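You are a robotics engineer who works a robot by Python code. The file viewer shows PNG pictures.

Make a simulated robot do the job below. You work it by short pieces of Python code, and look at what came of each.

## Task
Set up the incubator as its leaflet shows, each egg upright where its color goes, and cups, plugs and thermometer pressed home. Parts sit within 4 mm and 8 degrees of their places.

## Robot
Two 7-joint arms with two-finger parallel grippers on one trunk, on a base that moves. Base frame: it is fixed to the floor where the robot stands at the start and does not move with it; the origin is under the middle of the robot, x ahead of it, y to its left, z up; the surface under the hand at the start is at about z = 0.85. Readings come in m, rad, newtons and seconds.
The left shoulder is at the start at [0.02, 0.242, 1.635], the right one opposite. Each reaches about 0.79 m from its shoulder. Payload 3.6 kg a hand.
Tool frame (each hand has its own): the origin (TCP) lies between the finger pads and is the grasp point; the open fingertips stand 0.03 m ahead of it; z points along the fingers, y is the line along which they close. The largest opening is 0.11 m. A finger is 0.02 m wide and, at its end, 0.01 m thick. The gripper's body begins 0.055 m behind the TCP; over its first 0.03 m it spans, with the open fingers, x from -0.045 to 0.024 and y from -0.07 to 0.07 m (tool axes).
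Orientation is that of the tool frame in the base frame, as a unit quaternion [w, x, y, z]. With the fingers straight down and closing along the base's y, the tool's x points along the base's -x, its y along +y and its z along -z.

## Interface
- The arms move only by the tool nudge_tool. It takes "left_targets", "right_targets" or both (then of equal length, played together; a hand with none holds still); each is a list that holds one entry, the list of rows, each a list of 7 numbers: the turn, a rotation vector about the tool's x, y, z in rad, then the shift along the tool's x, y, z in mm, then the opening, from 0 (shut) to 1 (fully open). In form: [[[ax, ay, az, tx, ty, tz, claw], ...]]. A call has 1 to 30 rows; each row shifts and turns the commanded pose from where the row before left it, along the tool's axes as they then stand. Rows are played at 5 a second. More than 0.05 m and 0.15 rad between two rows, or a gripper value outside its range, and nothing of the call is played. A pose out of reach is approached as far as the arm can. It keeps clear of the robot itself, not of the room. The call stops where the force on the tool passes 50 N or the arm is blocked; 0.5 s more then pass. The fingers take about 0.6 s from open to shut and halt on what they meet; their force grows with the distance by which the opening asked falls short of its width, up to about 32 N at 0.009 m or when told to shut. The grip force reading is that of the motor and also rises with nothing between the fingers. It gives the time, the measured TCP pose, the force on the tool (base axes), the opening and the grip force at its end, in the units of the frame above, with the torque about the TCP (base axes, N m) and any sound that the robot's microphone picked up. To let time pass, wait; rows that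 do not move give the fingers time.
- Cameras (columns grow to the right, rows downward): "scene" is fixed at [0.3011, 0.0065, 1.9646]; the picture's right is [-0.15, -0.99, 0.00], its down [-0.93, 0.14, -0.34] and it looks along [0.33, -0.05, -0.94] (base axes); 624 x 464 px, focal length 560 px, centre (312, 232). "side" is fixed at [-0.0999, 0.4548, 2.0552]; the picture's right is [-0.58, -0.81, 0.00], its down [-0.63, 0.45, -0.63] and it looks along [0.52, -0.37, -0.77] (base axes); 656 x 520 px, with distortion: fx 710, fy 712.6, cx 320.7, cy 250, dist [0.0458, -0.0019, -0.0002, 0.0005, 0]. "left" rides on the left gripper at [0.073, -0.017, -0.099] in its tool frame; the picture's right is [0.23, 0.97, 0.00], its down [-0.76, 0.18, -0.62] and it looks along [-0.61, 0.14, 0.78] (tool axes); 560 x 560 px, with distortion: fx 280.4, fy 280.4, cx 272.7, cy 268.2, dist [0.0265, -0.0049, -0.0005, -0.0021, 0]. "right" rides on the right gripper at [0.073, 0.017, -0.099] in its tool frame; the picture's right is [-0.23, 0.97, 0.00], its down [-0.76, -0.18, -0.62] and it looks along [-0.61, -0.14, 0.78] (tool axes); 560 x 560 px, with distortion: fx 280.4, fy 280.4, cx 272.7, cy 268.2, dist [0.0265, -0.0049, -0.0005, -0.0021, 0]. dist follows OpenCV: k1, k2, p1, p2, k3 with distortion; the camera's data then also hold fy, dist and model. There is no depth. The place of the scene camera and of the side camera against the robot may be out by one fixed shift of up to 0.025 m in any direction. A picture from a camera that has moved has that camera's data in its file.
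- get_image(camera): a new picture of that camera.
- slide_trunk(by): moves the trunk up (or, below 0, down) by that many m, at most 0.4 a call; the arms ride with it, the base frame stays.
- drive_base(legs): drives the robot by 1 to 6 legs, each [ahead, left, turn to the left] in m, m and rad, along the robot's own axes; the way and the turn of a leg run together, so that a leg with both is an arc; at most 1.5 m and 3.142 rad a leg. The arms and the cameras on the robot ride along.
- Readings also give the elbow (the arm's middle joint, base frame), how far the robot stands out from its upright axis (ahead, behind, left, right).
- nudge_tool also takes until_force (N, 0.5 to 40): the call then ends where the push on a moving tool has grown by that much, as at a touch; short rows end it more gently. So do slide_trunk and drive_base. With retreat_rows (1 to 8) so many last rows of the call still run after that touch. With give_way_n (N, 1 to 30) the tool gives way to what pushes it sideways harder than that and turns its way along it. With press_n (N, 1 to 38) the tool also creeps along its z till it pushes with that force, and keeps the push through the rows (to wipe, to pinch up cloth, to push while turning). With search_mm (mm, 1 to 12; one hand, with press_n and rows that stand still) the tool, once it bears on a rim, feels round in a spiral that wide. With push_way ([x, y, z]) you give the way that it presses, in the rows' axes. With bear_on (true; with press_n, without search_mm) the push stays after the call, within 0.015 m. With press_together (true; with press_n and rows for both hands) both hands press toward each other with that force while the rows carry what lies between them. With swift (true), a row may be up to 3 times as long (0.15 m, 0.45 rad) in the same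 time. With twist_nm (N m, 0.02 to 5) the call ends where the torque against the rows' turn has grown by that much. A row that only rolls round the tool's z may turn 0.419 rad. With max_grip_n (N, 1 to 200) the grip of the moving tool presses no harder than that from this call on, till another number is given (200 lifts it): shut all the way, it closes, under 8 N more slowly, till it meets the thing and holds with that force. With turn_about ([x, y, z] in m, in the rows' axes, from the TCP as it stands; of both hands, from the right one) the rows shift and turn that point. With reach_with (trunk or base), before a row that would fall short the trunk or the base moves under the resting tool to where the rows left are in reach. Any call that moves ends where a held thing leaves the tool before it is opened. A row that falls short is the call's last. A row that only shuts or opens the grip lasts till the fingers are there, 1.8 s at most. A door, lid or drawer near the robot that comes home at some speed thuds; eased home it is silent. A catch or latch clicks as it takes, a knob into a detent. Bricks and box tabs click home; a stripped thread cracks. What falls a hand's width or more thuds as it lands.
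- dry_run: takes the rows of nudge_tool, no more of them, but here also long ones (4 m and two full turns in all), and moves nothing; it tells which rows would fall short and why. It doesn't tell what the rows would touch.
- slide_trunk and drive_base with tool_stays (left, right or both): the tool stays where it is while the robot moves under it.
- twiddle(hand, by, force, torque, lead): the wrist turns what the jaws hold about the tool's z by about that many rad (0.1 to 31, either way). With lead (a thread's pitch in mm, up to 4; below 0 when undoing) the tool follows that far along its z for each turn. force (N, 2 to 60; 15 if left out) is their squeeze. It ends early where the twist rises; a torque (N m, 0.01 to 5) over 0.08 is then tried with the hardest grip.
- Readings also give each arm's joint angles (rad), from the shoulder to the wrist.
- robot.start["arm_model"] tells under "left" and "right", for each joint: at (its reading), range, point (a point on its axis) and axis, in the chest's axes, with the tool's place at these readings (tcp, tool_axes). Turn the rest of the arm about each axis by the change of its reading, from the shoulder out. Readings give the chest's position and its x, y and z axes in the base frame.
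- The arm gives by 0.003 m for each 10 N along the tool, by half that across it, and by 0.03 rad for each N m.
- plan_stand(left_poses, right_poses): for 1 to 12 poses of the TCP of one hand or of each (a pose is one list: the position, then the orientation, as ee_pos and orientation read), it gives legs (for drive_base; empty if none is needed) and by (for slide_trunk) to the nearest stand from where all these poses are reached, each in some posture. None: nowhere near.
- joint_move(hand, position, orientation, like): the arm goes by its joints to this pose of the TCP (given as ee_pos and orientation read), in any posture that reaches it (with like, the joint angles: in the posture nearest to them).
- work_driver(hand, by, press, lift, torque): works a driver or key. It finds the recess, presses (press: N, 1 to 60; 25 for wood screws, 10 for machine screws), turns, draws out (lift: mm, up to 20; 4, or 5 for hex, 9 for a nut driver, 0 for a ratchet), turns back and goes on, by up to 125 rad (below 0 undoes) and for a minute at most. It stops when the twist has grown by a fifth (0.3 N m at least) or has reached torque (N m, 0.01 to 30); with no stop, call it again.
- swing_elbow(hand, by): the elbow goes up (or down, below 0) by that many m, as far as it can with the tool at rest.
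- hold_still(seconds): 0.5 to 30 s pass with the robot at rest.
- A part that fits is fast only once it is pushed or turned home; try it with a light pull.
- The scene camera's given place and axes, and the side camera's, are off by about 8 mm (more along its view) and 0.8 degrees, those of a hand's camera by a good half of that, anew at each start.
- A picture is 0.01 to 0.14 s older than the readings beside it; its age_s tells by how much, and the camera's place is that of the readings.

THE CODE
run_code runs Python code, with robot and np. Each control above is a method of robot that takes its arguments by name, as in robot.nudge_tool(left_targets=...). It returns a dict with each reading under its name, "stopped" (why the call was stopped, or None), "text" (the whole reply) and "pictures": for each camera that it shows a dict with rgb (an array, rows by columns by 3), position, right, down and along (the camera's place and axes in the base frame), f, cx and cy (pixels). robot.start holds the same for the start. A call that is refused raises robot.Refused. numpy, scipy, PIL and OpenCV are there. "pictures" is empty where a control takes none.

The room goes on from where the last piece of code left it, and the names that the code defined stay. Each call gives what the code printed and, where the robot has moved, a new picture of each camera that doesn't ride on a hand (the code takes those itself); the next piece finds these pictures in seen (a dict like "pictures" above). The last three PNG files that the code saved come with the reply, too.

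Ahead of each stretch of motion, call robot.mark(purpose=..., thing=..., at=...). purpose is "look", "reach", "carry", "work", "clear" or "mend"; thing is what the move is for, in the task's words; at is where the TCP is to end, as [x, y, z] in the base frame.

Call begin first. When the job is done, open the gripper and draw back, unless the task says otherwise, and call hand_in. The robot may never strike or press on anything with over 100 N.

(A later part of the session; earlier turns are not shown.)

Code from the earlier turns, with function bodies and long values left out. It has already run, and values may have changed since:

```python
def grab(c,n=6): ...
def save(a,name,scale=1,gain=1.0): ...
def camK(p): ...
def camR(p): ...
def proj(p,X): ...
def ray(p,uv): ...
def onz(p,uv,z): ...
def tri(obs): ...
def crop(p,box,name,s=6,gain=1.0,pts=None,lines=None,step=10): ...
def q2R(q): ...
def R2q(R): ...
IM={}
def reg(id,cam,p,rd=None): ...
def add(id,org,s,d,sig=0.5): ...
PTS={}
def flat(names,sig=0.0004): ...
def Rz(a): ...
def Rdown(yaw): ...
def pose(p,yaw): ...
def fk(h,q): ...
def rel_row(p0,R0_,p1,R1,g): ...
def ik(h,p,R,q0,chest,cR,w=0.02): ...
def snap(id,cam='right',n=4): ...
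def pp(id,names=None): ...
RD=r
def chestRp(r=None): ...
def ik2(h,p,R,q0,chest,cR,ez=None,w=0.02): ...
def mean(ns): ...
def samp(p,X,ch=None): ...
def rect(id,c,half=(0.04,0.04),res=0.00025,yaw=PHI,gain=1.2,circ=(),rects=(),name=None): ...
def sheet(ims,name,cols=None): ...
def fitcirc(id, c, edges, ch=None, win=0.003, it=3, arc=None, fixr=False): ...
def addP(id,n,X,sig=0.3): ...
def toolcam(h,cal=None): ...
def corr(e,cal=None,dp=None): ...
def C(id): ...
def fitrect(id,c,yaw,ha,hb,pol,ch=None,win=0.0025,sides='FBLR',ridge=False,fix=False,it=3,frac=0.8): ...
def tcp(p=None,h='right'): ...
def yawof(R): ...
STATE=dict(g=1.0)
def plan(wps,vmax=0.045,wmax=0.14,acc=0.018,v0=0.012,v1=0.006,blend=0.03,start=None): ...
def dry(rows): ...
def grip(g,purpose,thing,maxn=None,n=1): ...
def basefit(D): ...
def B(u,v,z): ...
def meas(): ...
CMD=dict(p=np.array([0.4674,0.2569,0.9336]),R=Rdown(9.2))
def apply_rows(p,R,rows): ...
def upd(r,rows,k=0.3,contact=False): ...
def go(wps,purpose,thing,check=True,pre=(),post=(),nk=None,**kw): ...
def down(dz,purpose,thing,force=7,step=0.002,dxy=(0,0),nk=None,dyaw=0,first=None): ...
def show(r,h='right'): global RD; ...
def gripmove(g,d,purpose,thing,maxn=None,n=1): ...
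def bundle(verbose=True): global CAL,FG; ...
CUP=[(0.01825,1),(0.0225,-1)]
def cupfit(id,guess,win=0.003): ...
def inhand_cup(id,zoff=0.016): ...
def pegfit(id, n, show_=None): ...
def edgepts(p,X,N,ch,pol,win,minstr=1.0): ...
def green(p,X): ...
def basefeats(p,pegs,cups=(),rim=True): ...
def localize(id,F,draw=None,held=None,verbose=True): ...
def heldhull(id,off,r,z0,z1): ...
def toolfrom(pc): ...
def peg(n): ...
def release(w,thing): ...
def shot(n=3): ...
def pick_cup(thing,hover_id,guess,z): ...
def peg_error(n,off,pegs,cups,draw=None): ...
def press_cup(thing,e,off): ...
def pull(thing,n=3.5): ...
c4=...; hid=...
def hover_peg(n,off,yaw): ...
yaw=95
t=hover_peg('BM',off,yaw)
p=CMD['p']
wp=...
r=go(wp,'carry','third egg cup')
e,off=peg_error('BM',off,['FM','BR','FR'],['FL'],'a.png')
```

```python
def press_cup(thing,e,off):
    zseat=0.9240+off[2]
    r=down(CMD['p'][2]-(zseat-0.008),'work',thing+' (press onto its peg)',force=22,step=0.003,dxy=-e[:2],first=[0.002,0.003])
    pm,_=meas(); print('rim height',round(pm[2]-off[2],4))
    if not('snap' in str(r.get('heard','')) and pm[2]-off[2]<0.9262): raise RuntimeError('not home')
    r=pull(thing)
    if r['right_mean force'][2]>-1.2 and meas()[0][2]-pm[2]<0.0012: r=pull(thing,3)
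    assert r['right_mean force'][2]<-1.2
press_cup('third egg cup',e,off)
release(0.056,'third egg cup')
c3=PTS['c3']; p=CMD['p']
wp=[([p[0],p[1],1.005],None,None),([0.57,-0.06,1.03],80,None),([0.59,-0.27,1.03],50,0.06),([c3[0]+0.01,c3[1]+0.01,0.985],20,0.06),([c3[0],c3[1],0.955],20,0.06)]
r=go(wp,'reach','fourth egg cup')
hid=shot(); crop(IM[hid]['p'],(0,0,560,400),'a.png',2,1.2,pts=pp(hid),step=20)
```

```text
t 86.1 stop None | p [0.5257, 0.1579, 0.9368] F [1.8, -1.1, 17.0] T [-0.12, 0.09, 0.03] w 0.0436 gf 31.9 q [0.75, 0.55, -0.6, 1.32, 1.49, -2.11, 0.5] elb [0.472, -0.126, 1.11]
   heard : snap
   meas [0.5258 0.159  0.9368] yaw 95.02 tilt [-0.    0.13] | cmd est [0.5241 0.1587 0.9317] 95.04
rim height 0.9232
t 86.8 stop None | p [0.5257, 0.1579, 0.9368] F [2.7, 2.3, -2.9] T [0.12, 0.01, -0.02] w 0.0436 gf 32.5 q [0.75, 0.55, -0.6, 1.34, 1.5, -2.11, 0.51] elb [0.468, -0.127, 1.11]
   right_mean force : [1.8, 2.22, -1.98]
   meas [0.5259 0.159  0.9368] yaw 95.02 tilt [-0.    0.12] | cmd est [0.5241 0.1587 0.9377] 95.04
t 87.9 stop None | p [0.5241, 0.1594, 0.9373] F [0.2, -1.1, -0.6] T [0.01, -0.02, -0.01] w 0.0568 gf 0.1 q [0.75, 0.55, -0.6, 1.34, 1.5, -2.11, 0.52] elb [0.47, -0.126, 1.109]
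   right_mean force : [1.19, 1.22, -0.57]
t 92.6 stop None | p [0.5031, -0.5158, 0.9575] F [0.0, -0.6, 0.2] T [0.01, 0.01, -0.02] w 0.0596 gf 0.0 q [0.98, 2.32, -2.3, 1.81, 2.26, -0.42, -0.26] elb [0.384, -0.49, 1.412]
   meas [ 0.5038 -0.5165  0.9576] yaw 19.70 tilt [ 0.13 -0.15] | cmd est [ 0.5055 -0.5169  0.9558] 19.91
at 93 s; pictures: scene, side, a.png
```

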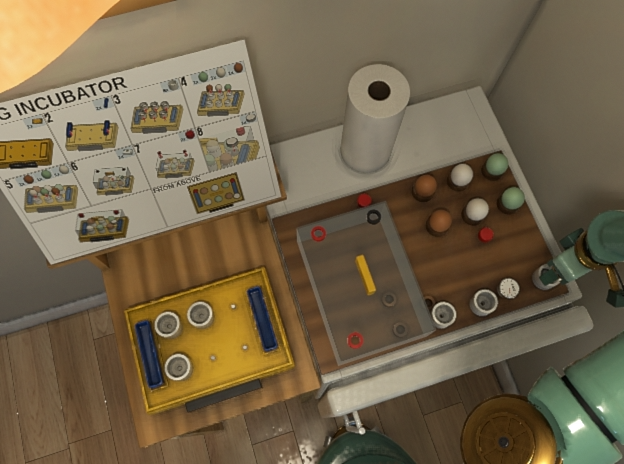

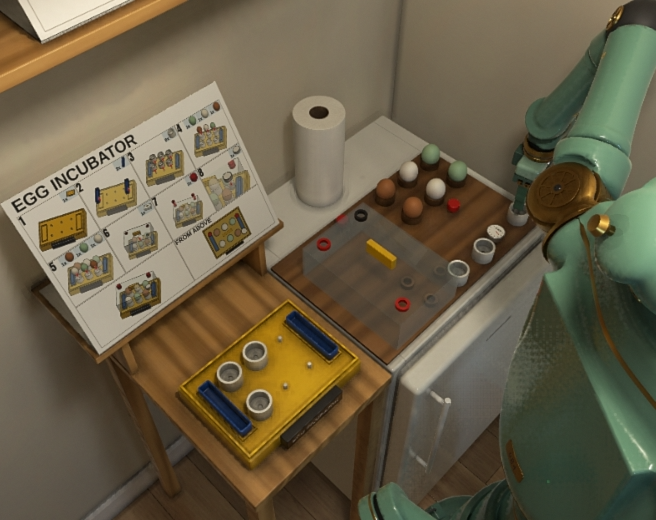

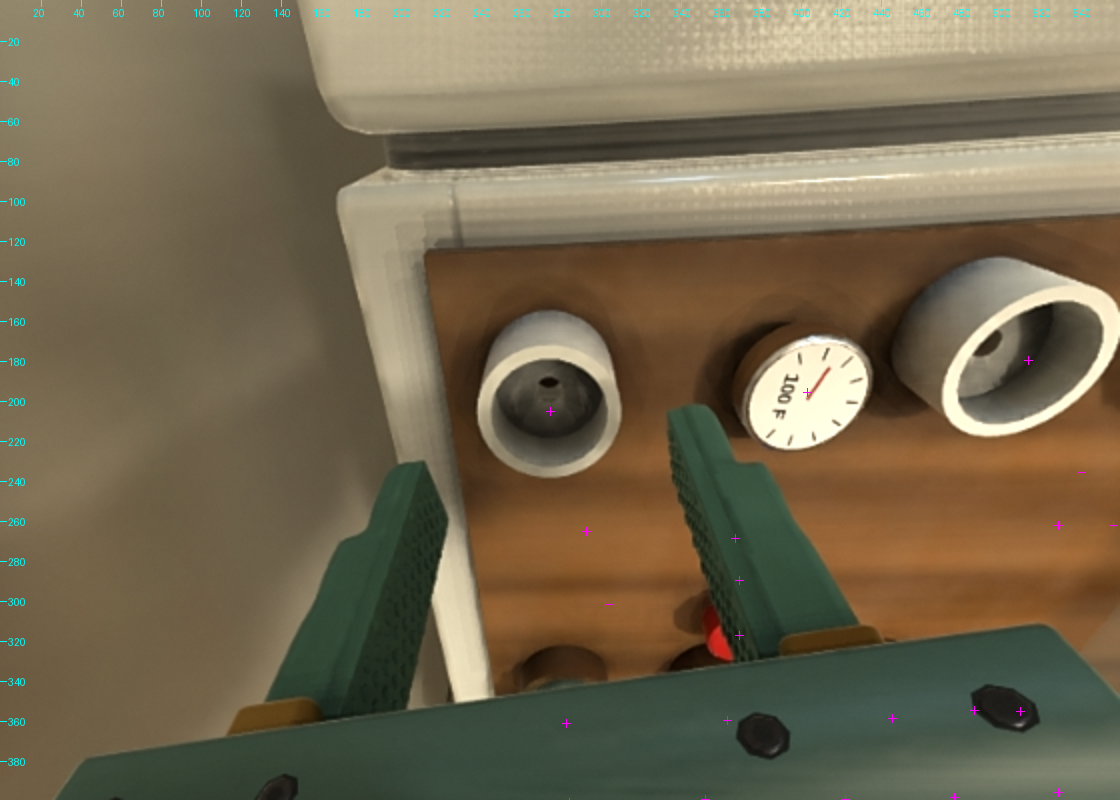

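```python
off=pick_cup('fourth egg cup',hid,c3,0.905)
yaw=99; t=hover_peg('FM',off,yaw); p=CMD['p']
wp=[([p[0],p[1],0.98],None,None),([0.59,-0.28,1.04],55,None),([0.55,-0.06,1.04],80,None),([t[0],t[1],1.005],yaw,None),(t,yaw,None)]
r=go(wp,'carry','fourth egg cup')
e,off=peg_error('FM',off,['BR','FR'],['BM'],'a.png')
```

```text
cup seen [ 0.508  -0.517   0.8912] [0.0184 0.0227] 0.05 123
t 93.9 stop None | p [0.5072, -0.5162, 0.9056] F [0.1, 1.0, -0.2] T [-0.01, 0.0, 0.0] w 0.0596 gf 0.1 q [1.14, 2.2, -2.47, 1.69, 2.24, -0.35, -0.26] elb [0.409, -0.49, 1.368]
   meas [ 0.5074 -0.5166  0.9055] yaw 19.77 tilt [ 0.02 -0.15] | cmd est [ 0.508  -0.5166  0.9052] 19.87
before closing [ 1.1 -0.1 13.4] 0.06 92
t 95.0 stop None | p [0.5089, -0.5159, 0.9048] F [-0.2, -0.4, 0.4] T [-0.01, -0.01, -0.01] w 0.0431 gf 31.6 q [1.14, 2.2, -2.47, 1.69, 2.24, -0.35, -0.26] elb [0.404, -0.49, 1.366]
   right_mean force : [0.32, 0.21, -0.27]
   meas [ 0.5088 -0.516   0.9049] yaw 19.78 tilt [-0.09 -0.23] | cmd est [ 0.5083 -0.5165  0.9051] 19.84
cup in hand mm [ 1.25  0.38 13.07] res 0.06 85
t 100.1 stop None | p [0.4456, 0.1474, 0.9551] F [-0.3, -0.3, -0.6] T [0.0, 0.0, -0.01] w 0.0431 gf 31.8 q [0.71, 0.58, -0.72, 1.64, 1.64, -2.24, 0.8] elb [0.47, -0.136, 1.101]
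   meas [0.4451 0.1478 0.9547] yaw 99.09 tilt [0.12 0.04] | cmd est [0.4456 0.1472 0.954 ] 99.03
cup in hand mm [ 1.39  0.35 12.87] res 0.11 81
loc right33 [0.35 0.42 0.87] [-0.01  0.01 -0.01] {np.str_('cupBM'): (68, 0.02), np.str_('pegBR'): (18, 0.21), np.str_('pegFR'): (18, -0.46), np.str_('rimBhi'): (27, -0.11), np.str_('rimBho'): (10, -0.15), np.str_('rimFhi'): (18, 0.14), np.str_('rimFho'): (20, -0.25)}
hole - peg mm [-0.83  1.57  8.67]
at 100 s; pictures: scene, side, a.png
```

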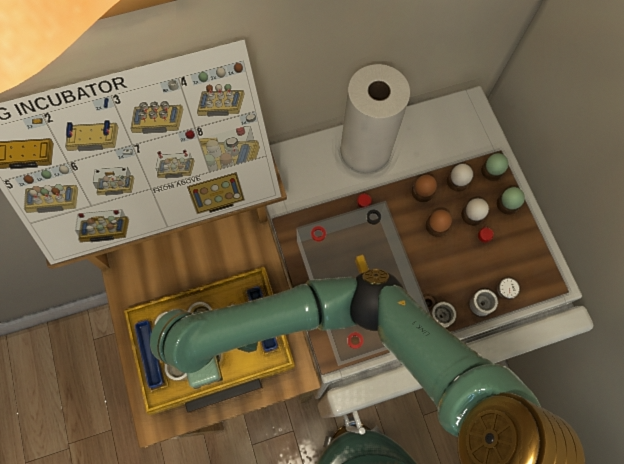

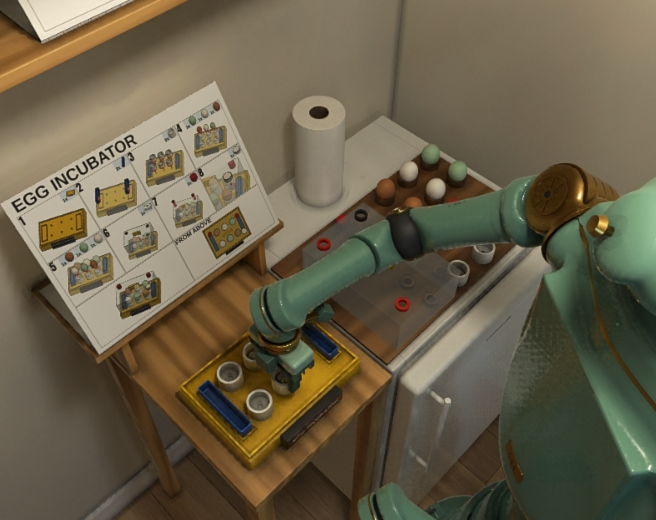

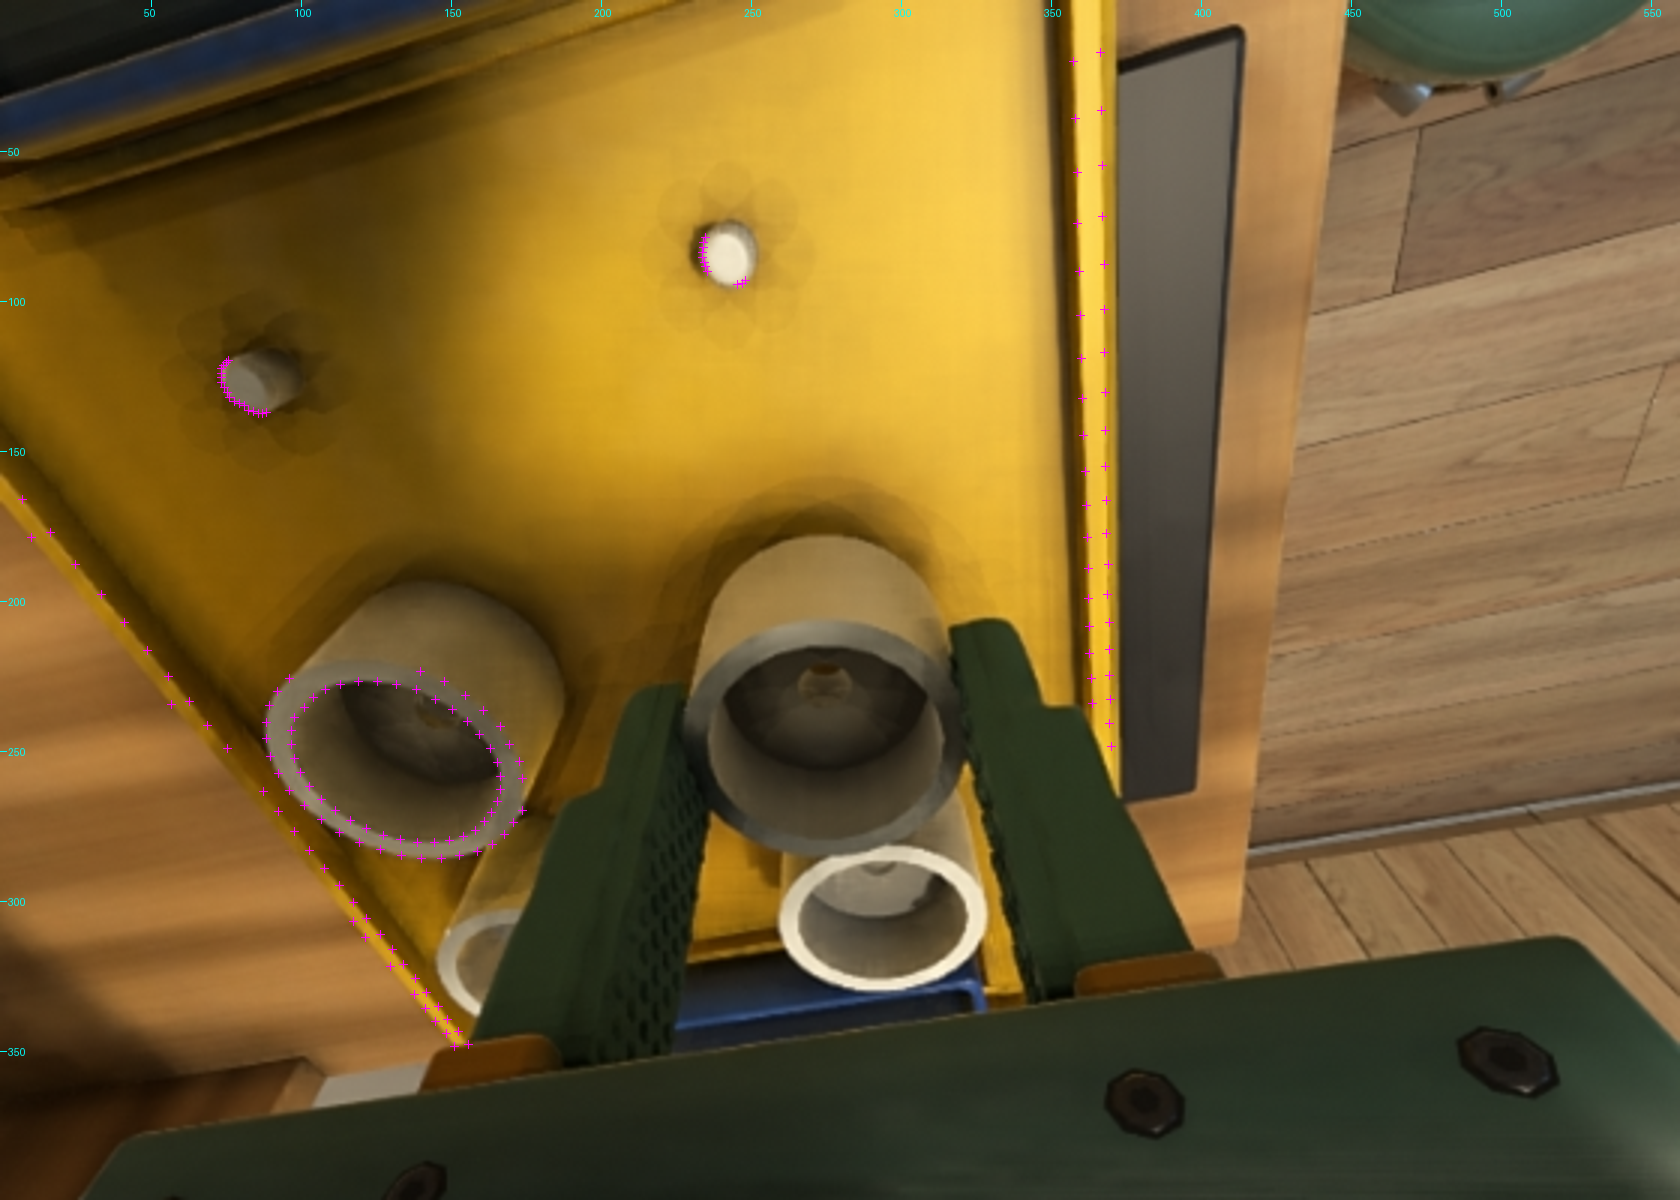

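```python
press_cup('fourth egg cup',e*0.85,off)
release(0.056,'fourth egg cup')
c2=PTS['c2']; p=CMD['p']
wp=[([p[0],p[1],1.005],None,None),([0.55,-0.05,1.03],90,None),([0.56,-0.28,1.025],75,0.06),([c2[0]+0.008,c2[1]+0.005,0.98],70,0.06),([c2[0],c2[1],0.955],70,0.06)]
r=go(wp,'reach','fifth egg cup')
hid=shot(); crop(IM[hid]['p'],(0,0,560,400),'a.png',2,1.2,pts=pp(hid),step=20)
```

```text
t 102.2 stop None | p [0.4463, 0.1462, 0.9361] F [-1.1, -0.4, 18.9] T [-0.11, 0.04, 0.04] w 0.0431 gf 31.8 q [0.68, 0.57, -0.71, 1.6, 1.56, -2.17, 0.73] elb [0.464, -0.142, 1.093]
   heard : snap
   meas [0.4459 0.1461 0.9366] yaw 99.00 tilt [0.06 0.21] | cmd est [0.4463 0.1459 0.9309] 99.03
rim height 0.9236
t 103.1 stop None | p [0.4457, 0.1451, 0.9406] F [-0.5, 0.2, 0.3] T [0.0, 0.0, 0.02] w 0.0431 gf 32.8 q [0.68, 0.58, -0.71, 1.62, 1.58, -2.19, 0.75] elb [0.469, -0.142, 1.095]
   right_mean force : [-0.8, 1.12, -3.31]
   heard : pop
   meas [0.4458 0.1452 0.9408] yaw 98.98 tilt [-0.07  0.18] | cmd est [0.4463 0.1459 0.9408] 99.03
t 103.6 stop None | p [0.4479, 0.1447, 0.9399] F [-0.2, 0.0, 0.9] T [-0.01, -0.01, 0.0] w 0.0562 gf 0.1 q [0.68, 0.58, -0.71, 1.62, 1.58, -2.18, 0.75] elb [0.469, -0.142, 1.095]
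   right_mean force : [-0.15, 0.51, 0.2]
t 108.2 stop None | p [0.4726, -0.3828, 0.9518] F [0.4, 0.4, 0.3] T [-0.04, -0.01, 0.0] w 0.0602 gf 0.0 q [0.69, 2.17, -2.03, 2.23, 1.01, -0.33, 0.35] elb [0.445, -0.444, 1.424]
   meas [ 0.473  -0.3828  0.9519] yaw 70.00 tilt [ 0.07 -0.03] | cmd est [ 0.473  -0.3828  0.9519] 70.00
at 108 s; pictures: scene, side, a.png
```

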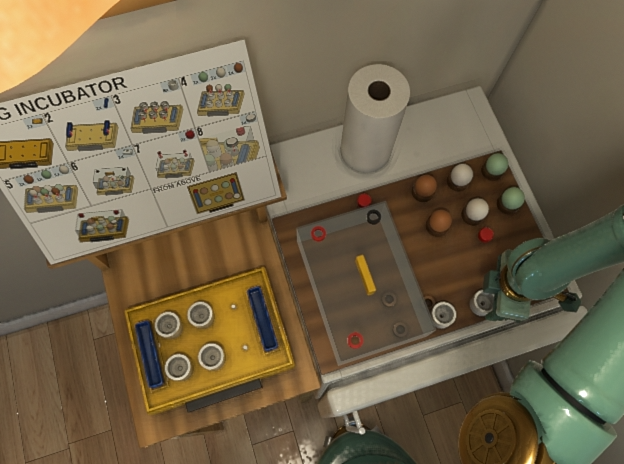

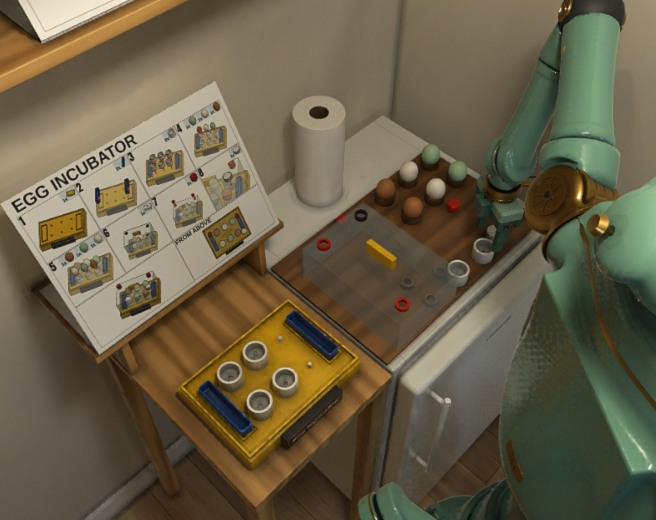

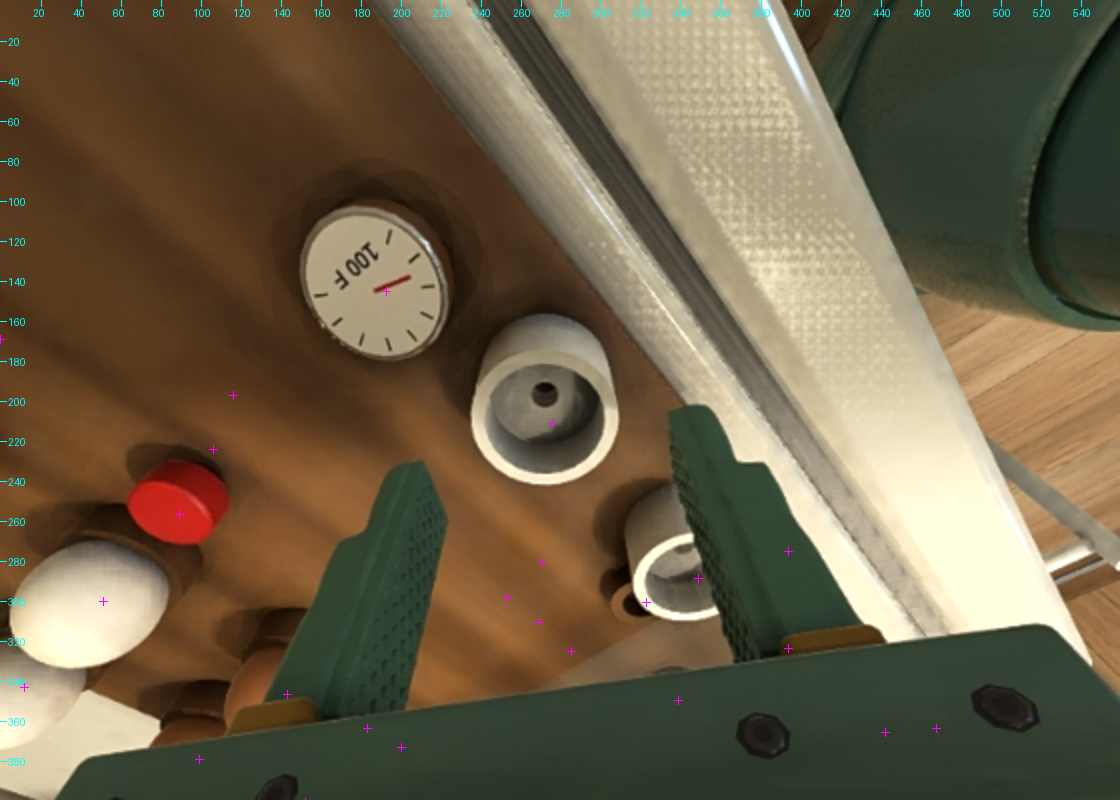

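```python
def pull(thing,n=3.0):
    F=RD.get('right_mean force',RD['right_contact_force'])[2]; dz=min((max(F,-1)+n)*0.33,max(F,0)*0.3+1.5)
    rows=[[0.,0.,0.,0.,0.,-float(dz),STATE['g']],[0.]*6+[STATE['g']],[0.]*6+[STATE['g']]]
    robot.mark(purpose='work',thing=thing+' (light pull to check)',at=[float(x) for x in CMD['p']+[0,0,dz/1000]])
    r=robot.nudge_tool(right_targets=[rows]); show(r); upd(r,rows,contact=True); return r
def check_pull(thing):
    z0=meas()[0][2]
    for k in range(3):
        r=pull(thing)
        if 'heard' in r or meas()[0][2]-z0>0.0018: raise RuntimeError('came loose')
        if r['right_mean force'][2]<-1.3: return
    raise RuntimeError('no pull felt')
def press_cup(thing,e,off,purpose='work'):
    zseat=0.9240+off[2]
    r=down(CMD['p'][2]-(zseat-0.012),purpose,thing+' (press onto its peg)',force=18,step=0.003,dxy=-e[:2],first=[0.002,0.003])
    pm,_=meas(); print('rim height',round(pm[2]-off[2],4))
    if not('snap' in str(r.get('heard','')) and pm[2]-off[2]<0.9262): raise RuntimeError('not home')
    check_pull(thing)
off=pick_cup('fifth egg cup',hid,c2,0.905)
yaw=99; t=hover_peg('BR',off,yaw); p=CMD['p']
wp=[([p[0],p[1],0.97],None,None),([0.56,-0.3,1.035],75,None),([0.56,-0.06,1.04],90,None),([t[0],t[1],1.005],yaw,None),(t,yaw,None)]
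r=go(wp,'carry','fifth egg cup')
e,off=peg_error('BR',off,['FR'],['BM'],'a.png')
```

```text
cup seen [ 0.476  -0.3813  0.8912] [0.0184 0.0227] 0.06 128
t 109.8 stop None | p [0.4752, -0.3789, 0.9056] F [0.4, 0.5, -0.4] T [-0.01, -0.05, 0.0] w 0.0602 gf 0.0 q [0.88, 2.05, -2.21, 2.12, 0.88, -0.37, 0.48] elb [0.456, -0.447, 1.377]
   meas [ 0.4748 -0.3791  0.9059] yaw 69.97 tilt [ 0.07 -0.07] | cmd est [ 0.475  -0.3809  0.9053] 69.99
before closing [ 1.7  0.1 14.8] 0.05 109
t 110.7 stop None | p [0.4756, -0.3788, 0.9059] F [-0.3, 0.3, 0.3] T [-0.01, -0.02, -0.02] w 0.0438 gf 32.0 q [0.88, 2.05, -2.21, 2.12, 0.89, -0.37, 0.48] elb [0.459, -0.451, 1.374]
   right_mean force : [0.02, -0.26, 0.61]
   meas [ 0.4752 -0.379   0.9062] yaw 69.96 tilt [ 0.06 -0.08] | cmd est [ 0.4751 -0.3803  0.9055] 69.98
cup in hand mm [ 1.88  0.38 14.9 ] res 0.06 92
t 114.6 stop None | p [0.5342, 0.1029, 0.9579] F [-0.2, -0.3, -0.2] T [0.0, 0.02, -0.02] w 0.0438 gf 32.6 q [-1.17, 2.51, 0.4, 1.57, 2.22, -0.77, 0.1] elb [0.518, -0.084, 1.368]
   meas [0.5334 0.103  0.9575] yaw 98.79 tilt [-0.18 -0.11] | cmd est [0.5342 0.101  0.9561] 98.94
cup in hand mm [ 2.09  0.36 14.94] res 0.08 80
loc right37 [0.51 0.81 0.55] [-0.11  0.06 -0.04] {np.str_('cupBM'): (60, -0.0), np.str_('pegFR'): (18, -0.15), np.str_('rimBhi'): (20, -0.01), np.str_('rimBho'): (18, -0.21), np.str_('rimFhi'): (29, 0.1), np.str_('rimFho'): (27, -0.19), np.str_('rimRhi'): (19, 0.38), np.str_('rimRho'): (16, -0.17)}
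hole - peg mm [-1.57  3.21  8.99]
at 115 s; pictures: scene, side, a.png
```

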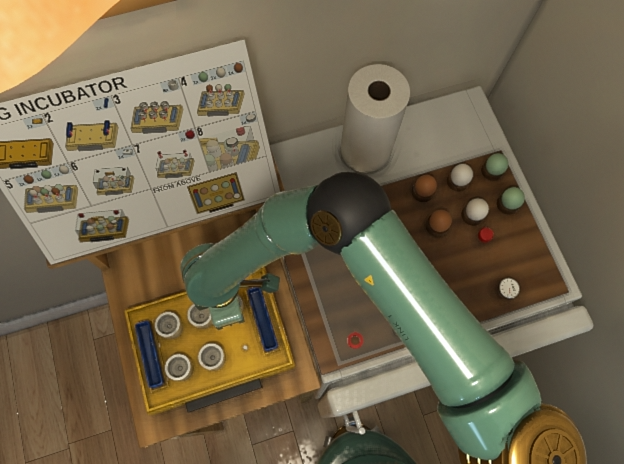

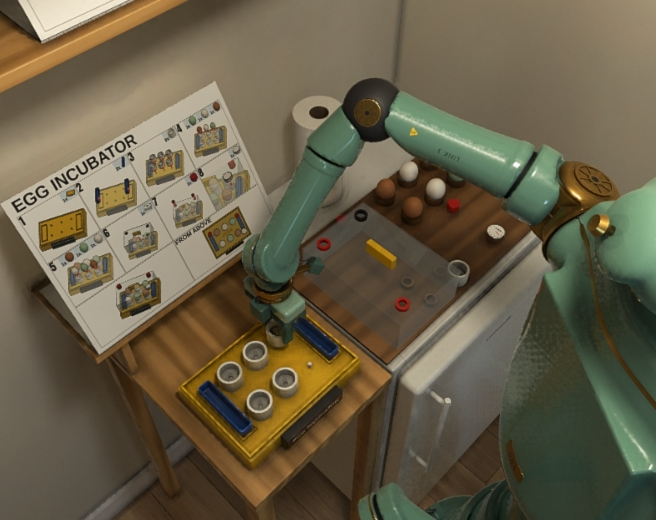

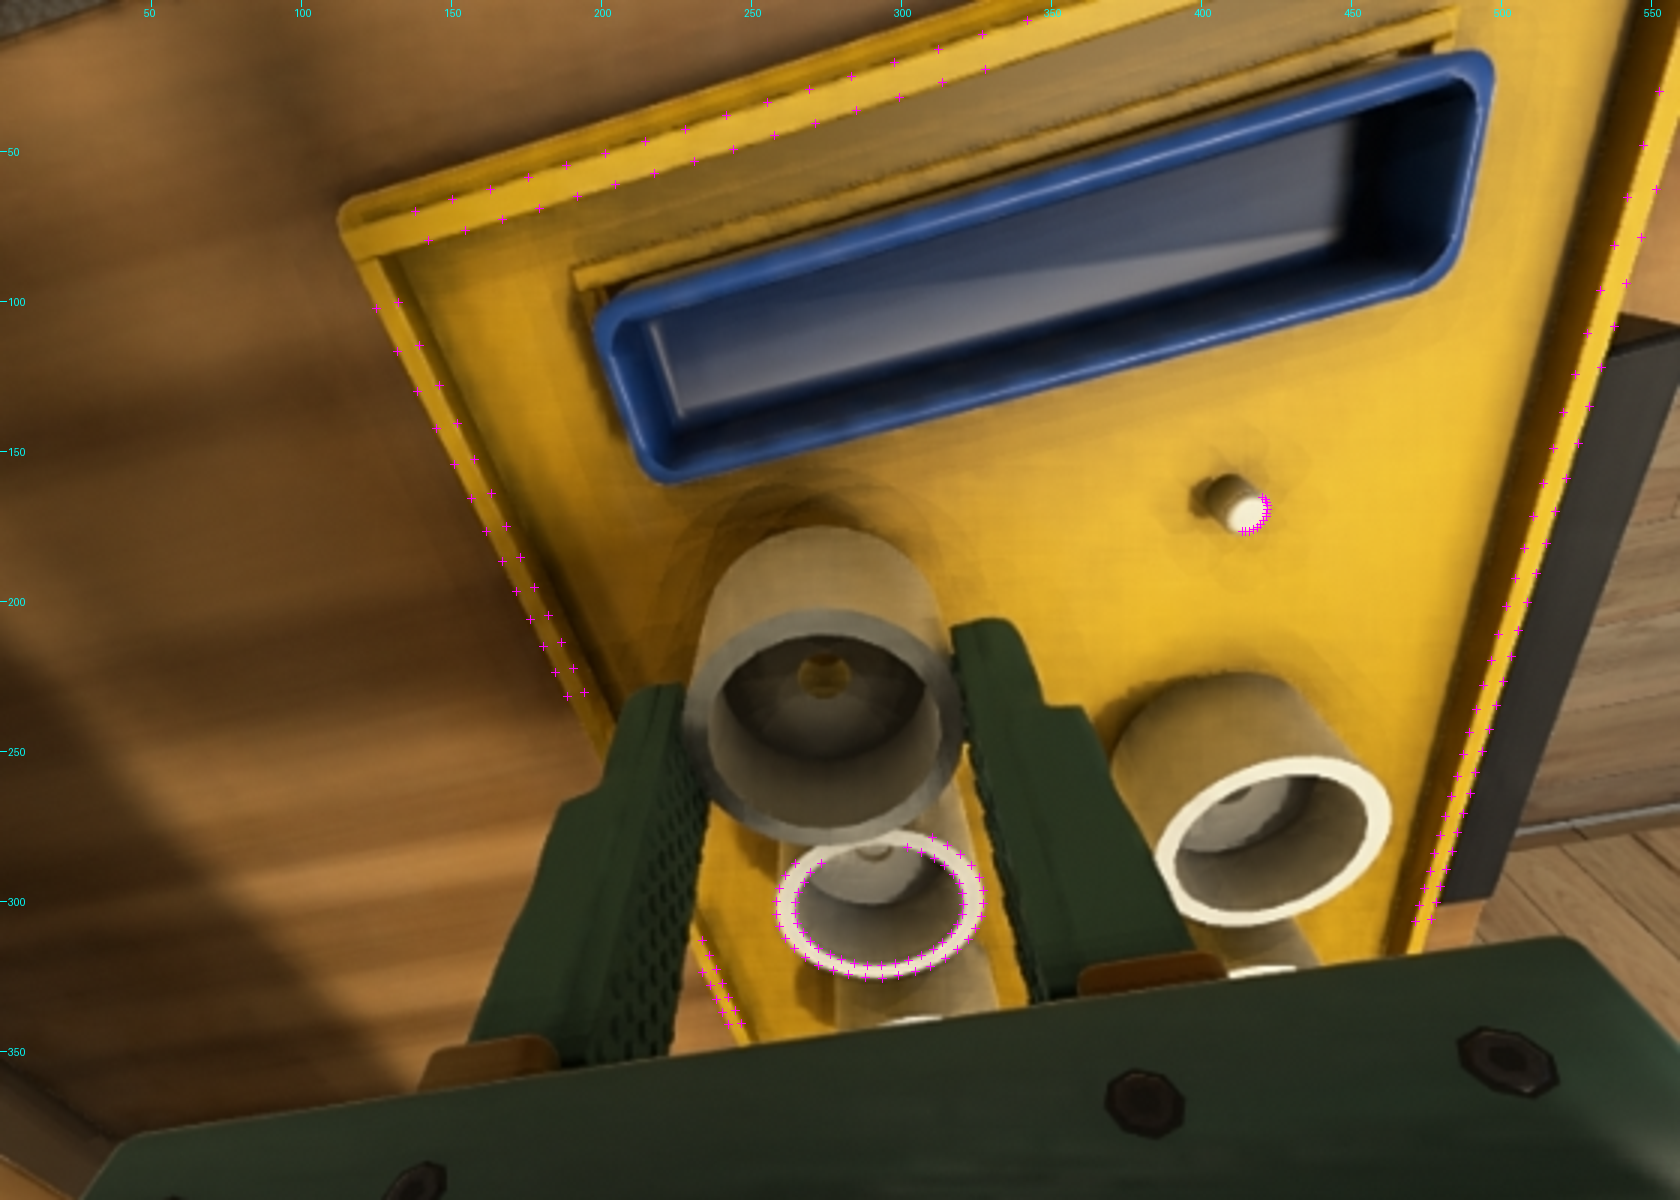

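```python
def nudge(d,purpose,thing,n=2):
    d=np.array(d,float); rows=[[0.,0.,0.]+[float(x) for x in CMD['R'].T@d*1000/n]+[STATE['g']]]*n
    robot.mark(purpose=purpose,thing=thing,at=[float(x) for x in CMD['p']+d])
    r=robot.nudge_tool(right_targets=[rows]); show(r); upd(r,rows); return r
nudge([-e[0],-e[1],-0.005],'carry','fifth egg cup')
e,off=peg_error('BR',off,['FR'],['BM'])
assert np.linalg.norm(e[:2])<0.002
press_cup('fifth egg cup',e*0.85,off)
```

```text
t 115.4 stop None | p [0.5374, 0.0985, 0.954] F [0.2, -0.2, 0.2] T [0.0, 0.02, 0.02] w 0.0438 gf 32.3 q [-1.15, 2.52, 0.36, 1.58, 2.25, -0.73, 0.07] elb [0.518, -0.081, 1.369]
   meas [0.5369 0.099  0.9542] yaw 98.79 tilt [-0.14 -0.09] | cmd est [0.5361 0.0982 0.952 ] 98.89
cup in hand mm [ 2.11  0.35 14.93] res 0.05 81
loc right38 [ 0.04  0.32 -0.41] [-0.16  0.09 -0.03] {np.str_('cupBM'): (72, 0.0), np.str_('pegFR'): (18, -0.19), np.str_('rimBhi'): (20, -0.05), np.str_('rimBho'): (18, -0.19), np.str_('rimFhi'): (26, 0.09), np.str_('rimFho'): (25, -0.19), np.str_('rimRhi'): (21, 0.4), np.str_('rimRho'): (18, -0.2)}
hole - peg mm [ 1.67 -0.92  5.24]
t 116.7 stop None | p [0.5352, 0.0979, 0.9476] F [0.6, 1.5, -0.8] T [0.06, 0.02, 0.0] w 0.0438 gf 32.0 q [-1.17, 2.56, 0.32, 1.57, 2.28, -0.66, 0.03] elb [0.513, -0.07, 1.37]
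   right hand out of reach, approached as far as the arm can : row 4 (row 4: joint 1, 2 at its end (1 is at the shoulder); short by 0.005 m and 0.0 rad)
   meas [0.5349 0.0987 0.9474] yaw 98.93 tilt [-0.12  0.52] | cmd est [0.5347 0.099  0.9474] 98.89
rim height 0.9324
Traceback (most recent call last):
  File "code62", line 9, in <module>
    press_cup('fifth egg cup',e*0.85,off)
    ~~~~~~~~~^^^^^^^^^^^^^^^^^^^^^^^^^^^^
  File "code61", line 18, in press_cup
    if not('snap' in str(r.get('heard','')) and pm[2]-off[2]<0.9262): raise RuntimeError('not home')
                                                                      ^^^^^^^^^^^^^^^^^^^^^^^^^^^^^^
RuntimeError: not home
at 117 s; pictures: scene, side
```

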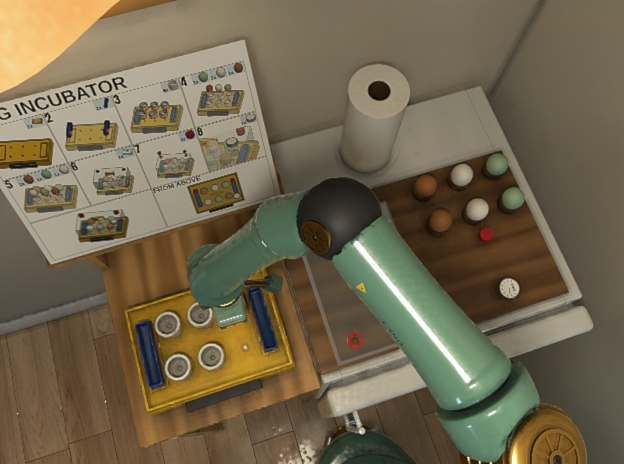

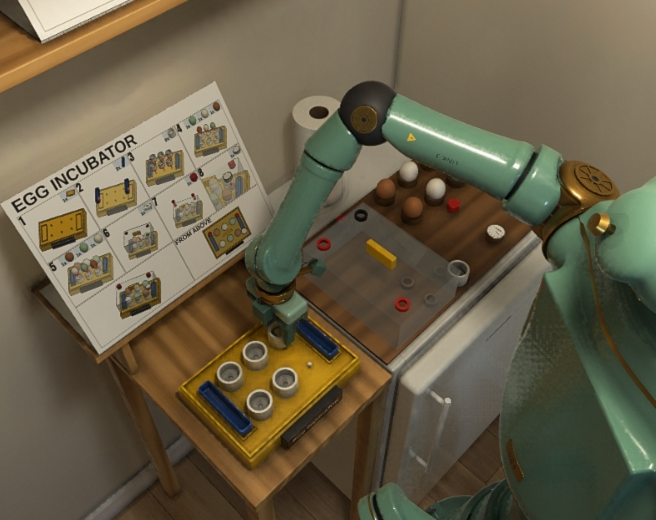

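```python
e,off=peg_error('BR',off,['FR'],['BM'])
assert np.linalg.norm(e[:2])<0.0016
robot.mark(purpose='work',thing='fifth egg cup (press onto its peg)',at=[0.535,0.0987,0.938])
r=robot.slide_trunk(by=-0.022,until_force=18); show(r); print(meas()[0],r['chest position'],r['chest axes'])
```

```text
cup in hand mm [ 2.47  0.45 14.31] res 0.06 78
loc right39 [-0.35  0.5   0.8 ] [-0.17  0.03 -0.09] {np.str_('cupBM'): (65, -0.0), np.str_('pegFR'): (18, -0.14), np.str_('rimBhi'): (18, -0.01), np.str_('rimBho'): (15, -0.19), np.str_('rimFhi'): (24, 0.05), np.str_('rimFho'): (22, -0.2), np.str_('rimRhi'): (21, 0.39), np.str_('rimRho'): (18, -0.11)}
hole - peg mm [-0.21 -0.71 -0.56]
t 118.3 stop the force on the tool changed by as much as was asked; the commanded pose is now the measu | p [0.535, 0.0997, 0.9382] F [-1.1, 1.4, 2.5] T [0.09, -0.07, -0.02] w 0.0438 gf 31.8 q [-1.15, 2.53, 0.34, 1.59, 2.25, -0.69, 0.06] elb [0.519, -0.078, 1.359]
   heard : snap
[0.53495868 0.09924653 0.93851967] [0.0255, -0.1303, 1.2943] [[0.4623, 0.8841, -0.0683], [-0.8862, 0.4634, -0.0002], [0.0315, 0.0607, 0.9977]]
at 118 s; pictures: scene, side
```

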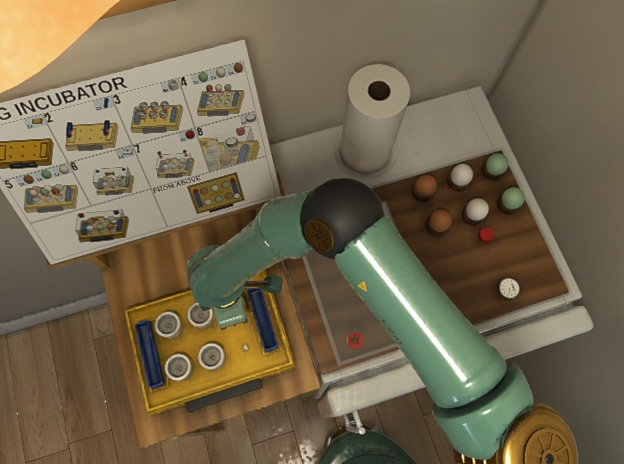

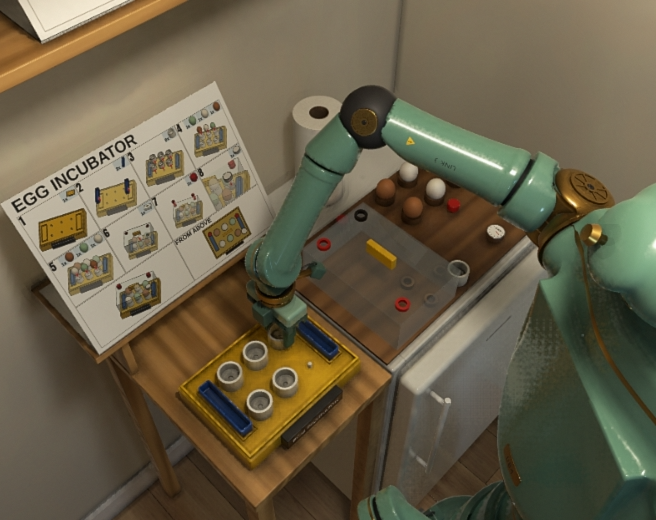

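```python
CMD['p'],CMD['R']=meas()
check_pull('fifth egg cup')
release(0.056,'fifth egg cup')
robot.mark(purpose='clear',thing='fifth egg cup',at=[0.535,0.099,1.01])
r=robot.slide_trunk(by=0.07); show(r); CMD['p'],CMD['R']=meas(); print(CMD['p'],r['chest position'],r['chest axes'])
ch,cR=chestRp(); c1=PTS['c1']
for ez in [1.10,1.13,1.16]:
    q=np.array([-0.8,0.5,0.8,2.2,1.5,-2.0,0.2])
    for n,p,y in [('c1',[c1[0],c1[1],0.907],75),('c1 hover',[c1[0],c1[1],0.985],75),('up',[0.52,-0.28,1.03],75),('mid',[0.55,-0.12,1.04],85),('FR',[0.456,0.085,1.0],99)]:
        q,e_,el=ik2('right',p,Rdown(y),q,ch,cR,ez); print(ez,n,q.round(2),round(e_,4),el.round(3))
```

```text
t 119.0 stop None | p [0.535, 0.0998, 0.9382] F [-2.5, -1.0, -3.7] T [0.09, -0.06, -0.04] w 0.0438 gf 31.7 q [-1.14, 2.52, 0.35, 1.6, 2.23, -0.7, 0.08] elb [0.52, -0.079, 1.357]
   right_mean force : [-2.33, -0.13, -3.99]
   meas [0.535  0.0993 0.9385] yaw 98.89 tilt [-0.03  0.4 ] | cmd est [0.535  0.0992 0.9396] 98.89
t 120.5 stop None | p [0.5367, 0.1006, 0.9392] F [0.2, -0.3, -0.7] T [-0.01, -0.02, 0.0] w 0.0559 gf 0.1 q [-1.14, 2.52, 0.35, 1.6, 2.23, -0.7, 0.08] elb [0.516, -0.08, 1.354]
   right_mean force : [-0.72, -0.74, -0.31]
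t 121.9 stop None | p [0.5366, 0.0988, 1.0149] F [0.7, 0.4, -0.2] T [0.01, 0.02, 0.0] w 0.0559 gf 0.0 q [-1.15, 2.56, 0.32, 1.57, 2.32, -0.7, 0.01] elb [0.511, -0.085, 1.427]
[0.53588591 0.09888167 1.01490636] [0.0208, -0.1387, 1.3594] [[0.4629, 0.8856, -0.0384], [-0.8862, 0.4633, 0.0002], [0.018, 0.034, 0.9993]]
1.1 c1 [-0.62  0.04  0.83  2.11  1.17 -2.02 -0.21] 0.0 [ 0.193 -0.403  1.1  ]
1.1 c1 hover [-0.6   0.07  0.97  2.33  1.55 -2.48  0.12] 0.0 [ 0.205 -0.406  1.1  ]
1.1 up [-0.51  0.32  1.    2.25  2.   -2.84  0.56] 0.0 [ 0.289 -0.411  1.105]
1.1 mid [-0.16  0.63  0.46  2.1   2.03 -2.84  0.87] 0.0001 [ 0.406 -0.343  1.114]
1.1 FR [ 0.37  0.45 -0.28  1.8   1.62 -2.6   0.81] 0.0 [ 0.414 -0.187  1.1  ]
1.13 c1 [-0.75  0.18  0.72  2.11  1.19 -1.87 -0.11] 0.0 [ 0.217 -0.446  1.13 ]
1.13 c1 hover [-0.74  0.17  0.89  2.33  1.52 -2.27  0.13] 0.0 [ 0.219 -0.446  1.13 ]
1.13 up [-0.63  0.4   0.97  2.25  1.86 -2.56  0.42] 0.0 [ 0.297 -0.441  1.13 ]
1.13 mid [-0.2   0.71  0.43  2.1   1.93 -2.65  0.76] 0.0 [ 0.418 -0.358  1.13 ]
1.13 FR [ 0.45  0.62 -0.48  1.8   1.63 -2.35  0.79] 0.0 [ 0.455 -0.198  1.13 ]
1.16 c1 [-0.86  0.31  0.63  2.11  1.2  -1.72 -0.03] 0.0 [ 0.245 -0.475  1.16 ]
1.16 c1 hover [-0.86  0.27  0.84  2.33  1.49 -2.09  0.15] 0.0 [ 0.236 -0.475  1.16 ]
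1.16 up [-0.76  0.48  0.94  2.25  1.78 -2.33  0.36] 0.0 [ 0.307 -0.467  1.16 ]
1.16 mid [-0.28  0.84  0.39  2.1   1.85 -2.39  0.67] 0.0 [ 0.438 -0.378  1.16 ]
1.16 FR [ 0.55  0.74 -0.67  1.8   1.65 -2.16  0.77] 0.0 [ 0.484 -0.202  1.16 ]
at 122 s; pictures: scene, side
```

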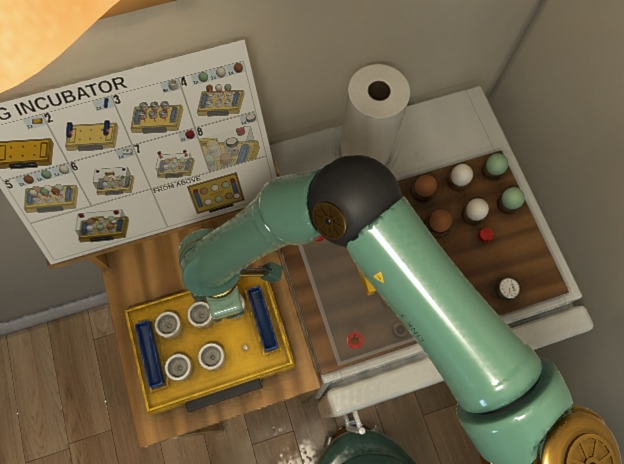

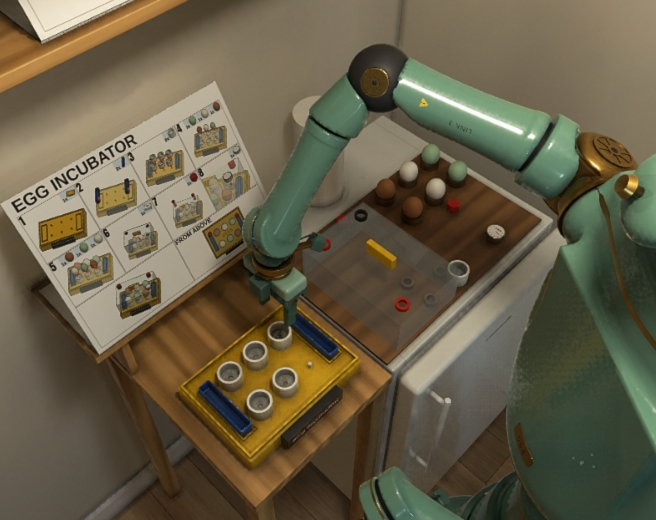

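```python
q0=np.array(RD['right_joint angles'])
for tgt in [[0.5,-0.295,1.06],[0.47,-0.295,1.04]]:
    q1,e_,el=ik2('right',tgt,Rdown(75),np.array([-0.8,0.4,0.9,2.25,1.7,-2.25,0.3]),ch,cR,1.18); print(q1.round(2),e_,el.round(3))
    for s in np.linspace(0,1,11):
        t_,R_,P_,_=fk('right',q0+(q1-q0)*s); t_=ch+cR@t_; R_=cR@R_
        print('  ',t_.round(3),'tilt %.0f'%np.degrees(np.arccos(-R_[2,2])),'tip',(t_+R_[:,2]*0.03).round(3),'cam',(t_+R_@[0.085,0.017,-0.099]).round(3),'elb',(ch+cR@P_[3]).round(2))
```

```text
[-0.86  0.46  1.06  2.35  1.92 -2.38  0.42] 1.4419891216355463e-07 [ 0.294 -0.486  1.18 ]
   [0.536 0.099 1.015] tilt 1 tip [0.536 0.1   0.985] cam [0.532 0.011 1.113] elb [ 0.51 -0.08  1.43]
   [0.539 0.051 1.023] tilt 5 tip [0.536 0.05  0.994] cam [ 0.54  -0.032  1.125] elb [ 0.54 -0.14  1.42]
   [0.539 0.009 1.033] tilt 10 tip [0.534 0.007 1.004] cam [ 0.546 -0.072  1.137] elb [ 0.55 -0.2   1.41]
   [ 0.537 -0.03   1.044] tilt 13 tip [ 0.531 -0.031  1.015] cam [ 0.549 -0.111  1.147] elb [ 0.55 -0.26  1.39]
   [ 0.536 -0.066  1.053] tilt 15 tip [ 0.529 -0.067  1.024] cam [ 0.55  -0.149  1.154] elb [ 0.55 -0.32  1.37]
   [ 0.536 -0.101  1.061] tilt 15 tip [ 0.528 -0.101  1.032] cam [ 0.548 -0.187  1.16 ] elb [ 0.53 -0.37  1.34]
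   [ 0.535 -0.137  1.066] tilt 14 tip [ 0.528 -0.136  1.037] cam [ 0.543 -0.225  1.163] elb [ 0.49 -0.41  1.31]
   [ 0.533 -0.174  1.068] tilt 11 tip [ 0.527 -0.172  1.038] cam [ 0.533 -0.264  1.164] elb [ 0.45 -0.45  1.27]
   [ 0.528 -0.213  1.067] tilt 8 tip [ 0.524 -0.211  1.037] cam [ 0.517 -0.302  1.163] elb [ 0.41 -0.47  1.24]
   [ 0.518 -0.253  1.064] tilt 4 tip [ 0.516 -0.252  1.034] cam [ 0.493 -0.339  1.161] elb [ 0.35 -0.49  1.21]
code65:7: RuntimeWarning: invalid value encountered in arccos
  print('  ',t_.round(3),'tilt %.0f'%np.degrees(np.arccos(-R_[2,2])),'tip',(t_+R_[:,2]*0.03).round(3),'cam',(t_+R_@[0.085,0.017,-0.099]).round(3),'elb',(ch+cR@P_[3]).round(2))
   [ 0.5   -0.295  1.06 ] tilt nan tip [ 0.5   -0.295  1.03 ] cam [ 0.462 -0.373  1.159] elb [ 0.29 -0.49  1.18]
[-0.91  0.37  0.98  2.42  1.77 -2.27  0.35] 5.543854863124431e-08 [ 0.262 -0.49   1.18 ]
   [0.536 0.099 1.015] tilt 1 tip [0.536 0.1   0.985] cam [0.532 0.011 1.113] elb [ 0.51 -0.08  1.43]
   [0.54  0.046 1.019] tilt 5 tip [0.537 0.045 0.989] cam [ 0.542 -0.037  1.121] elb [ 0.54 -0.14  1.42]
   [ 0.538 -0.001  1.025] tilt 10 tip [ 0.533 -0.003  0.995] cam [ 0.546 -0.082  1.128] elb [ 0.55 -0.2   1.41]
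   [ 0.534 -0.043  1.031] tilt 13 tip [ 0.528 -0.044  1.002] cam [ 0.547 -0.124  1.133] elb [ 0.55 -0.27  1.39]
   [ 0.53  -0.081  1.036] tilt 15 tip [ 0.522 -0.081  1.007] cam [ 0.545 -0.164  1.137] elb [ 0.54 -0.33  1.36]
   [ 0.525 -0.116  1.041] tilt 15 tip [ 0.517 -0.116  1.012] cam [ 0.539 -0.202  1.139] elb [ 0.52 -0.38  1.33]
   [ 0.52  -0.15   1.043] tilt 14 tip [ 0.513 -0.149  1.014] cam [ 0.529 -0.24   1.139] elb [ 0.48 -0.43  1.3 ]
   [ 0.514 -0.185  1.044] tilt 11 tip [ 0.508 -0.183  1.014] cam [ 0.515 -0.276  1.139] elb [ 0.44 -0.46  1.27]
   [ 0.505 -0.22   1.043] tilt 8 tip [ 0.501 -0.218  1.013] cam [ 0.494 -0.311  1.138] elb [ 0.38 -0.48  1.23]
   [ 0.491 -0.257  1.041] tilt 4 tip [ 0.489 -0.256  1.012] cam [ 0.467 -0.343  1.138] elb [ 0.32 -0.49  1.2 ]
   [ 0.47  -0.295  1.04 ] tilt nan tip [ 0.47  -0.295  1.01 ] cam [ 0.432 -0.373  1.139] elb [ 0.26 -0.49  1.18]
at 122 s; pictures: none, as the robot has not moved
```

```python
def jmove(tgt,yaw,like,purpose,thing):
    robot.mark(purpose=purpose,thing=thing,at=[float(x) for x in tgt])
    r=robot.joint_move(hand='right',position=[float(x) for x in tgt],orientation=list(map(float,R2q(Rdown(yaw)))),like=[float(x) for x in like]); show(r)
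    CMD['p']=np.array(tgt,float); CMD['R']=Rdown(yaw); STATE['yaw']=yaw; upd(r,[]); return r
r=jmove([0.47,-0.295,1.05],75,q1,'reach','sixth egg cup')
assert r['stopped'] is None
r=go([([c1[0],c1[1],1.0],75,0.056),([c1[0],c1[1],0.982],75,0.056)],'reach','sixth egg cup',v0=0.015)
hid=shot(); crop(IM[hid]['p'],(0,0,560,400),'a.png',2,1.2,pts=pp(hid),step=20)
print(fitcirc(hid,c1,CUP))
```

```text
t 125.8 stop None | p [0.47, -0.2938, 1.0509] F [-0.4, 0.3, 0.7] T [0.0, -0.02, 0.03] w 0.0559 gf 0.0 q [-0.99, 0.44, 0.98, 2.44, 1.76, -2.16, 0.36] elb [0.274, -0.507, 1.21]
   meas [ 0.4694 -0.2937  1.0504] yaw 75.04 tilt [ 0.06 -0.07] | cmd est [ 0.4698 -0.2946  1.0501] 75.01
t 127.0 stop None | p [0.4621, -0.2947, 0.9809] F [-0.3, 0.5, -0.4] T [0.0, -0.03, -0.01] w 0.0559 gf 0.1 q [-0.79, 0.22, 0.85, 2.31, 1.47, -2.16, 0.12] elb [0.224, -0.458, 1.145]
   meas [ 0.462  -0.2944  0.9808] yaw 75.13 tilt [ 0.02 -0.08] | cmd est [ 0.4621 -0.2948  0.9816] 75.04
(array([ 0.46296228, -0.29434744,  0.89122351]), array([0.01838024, 0.02271198]), np.float64(0.05060694315508693), 119)
at 127 s; pictures: scene, side, a.png
```

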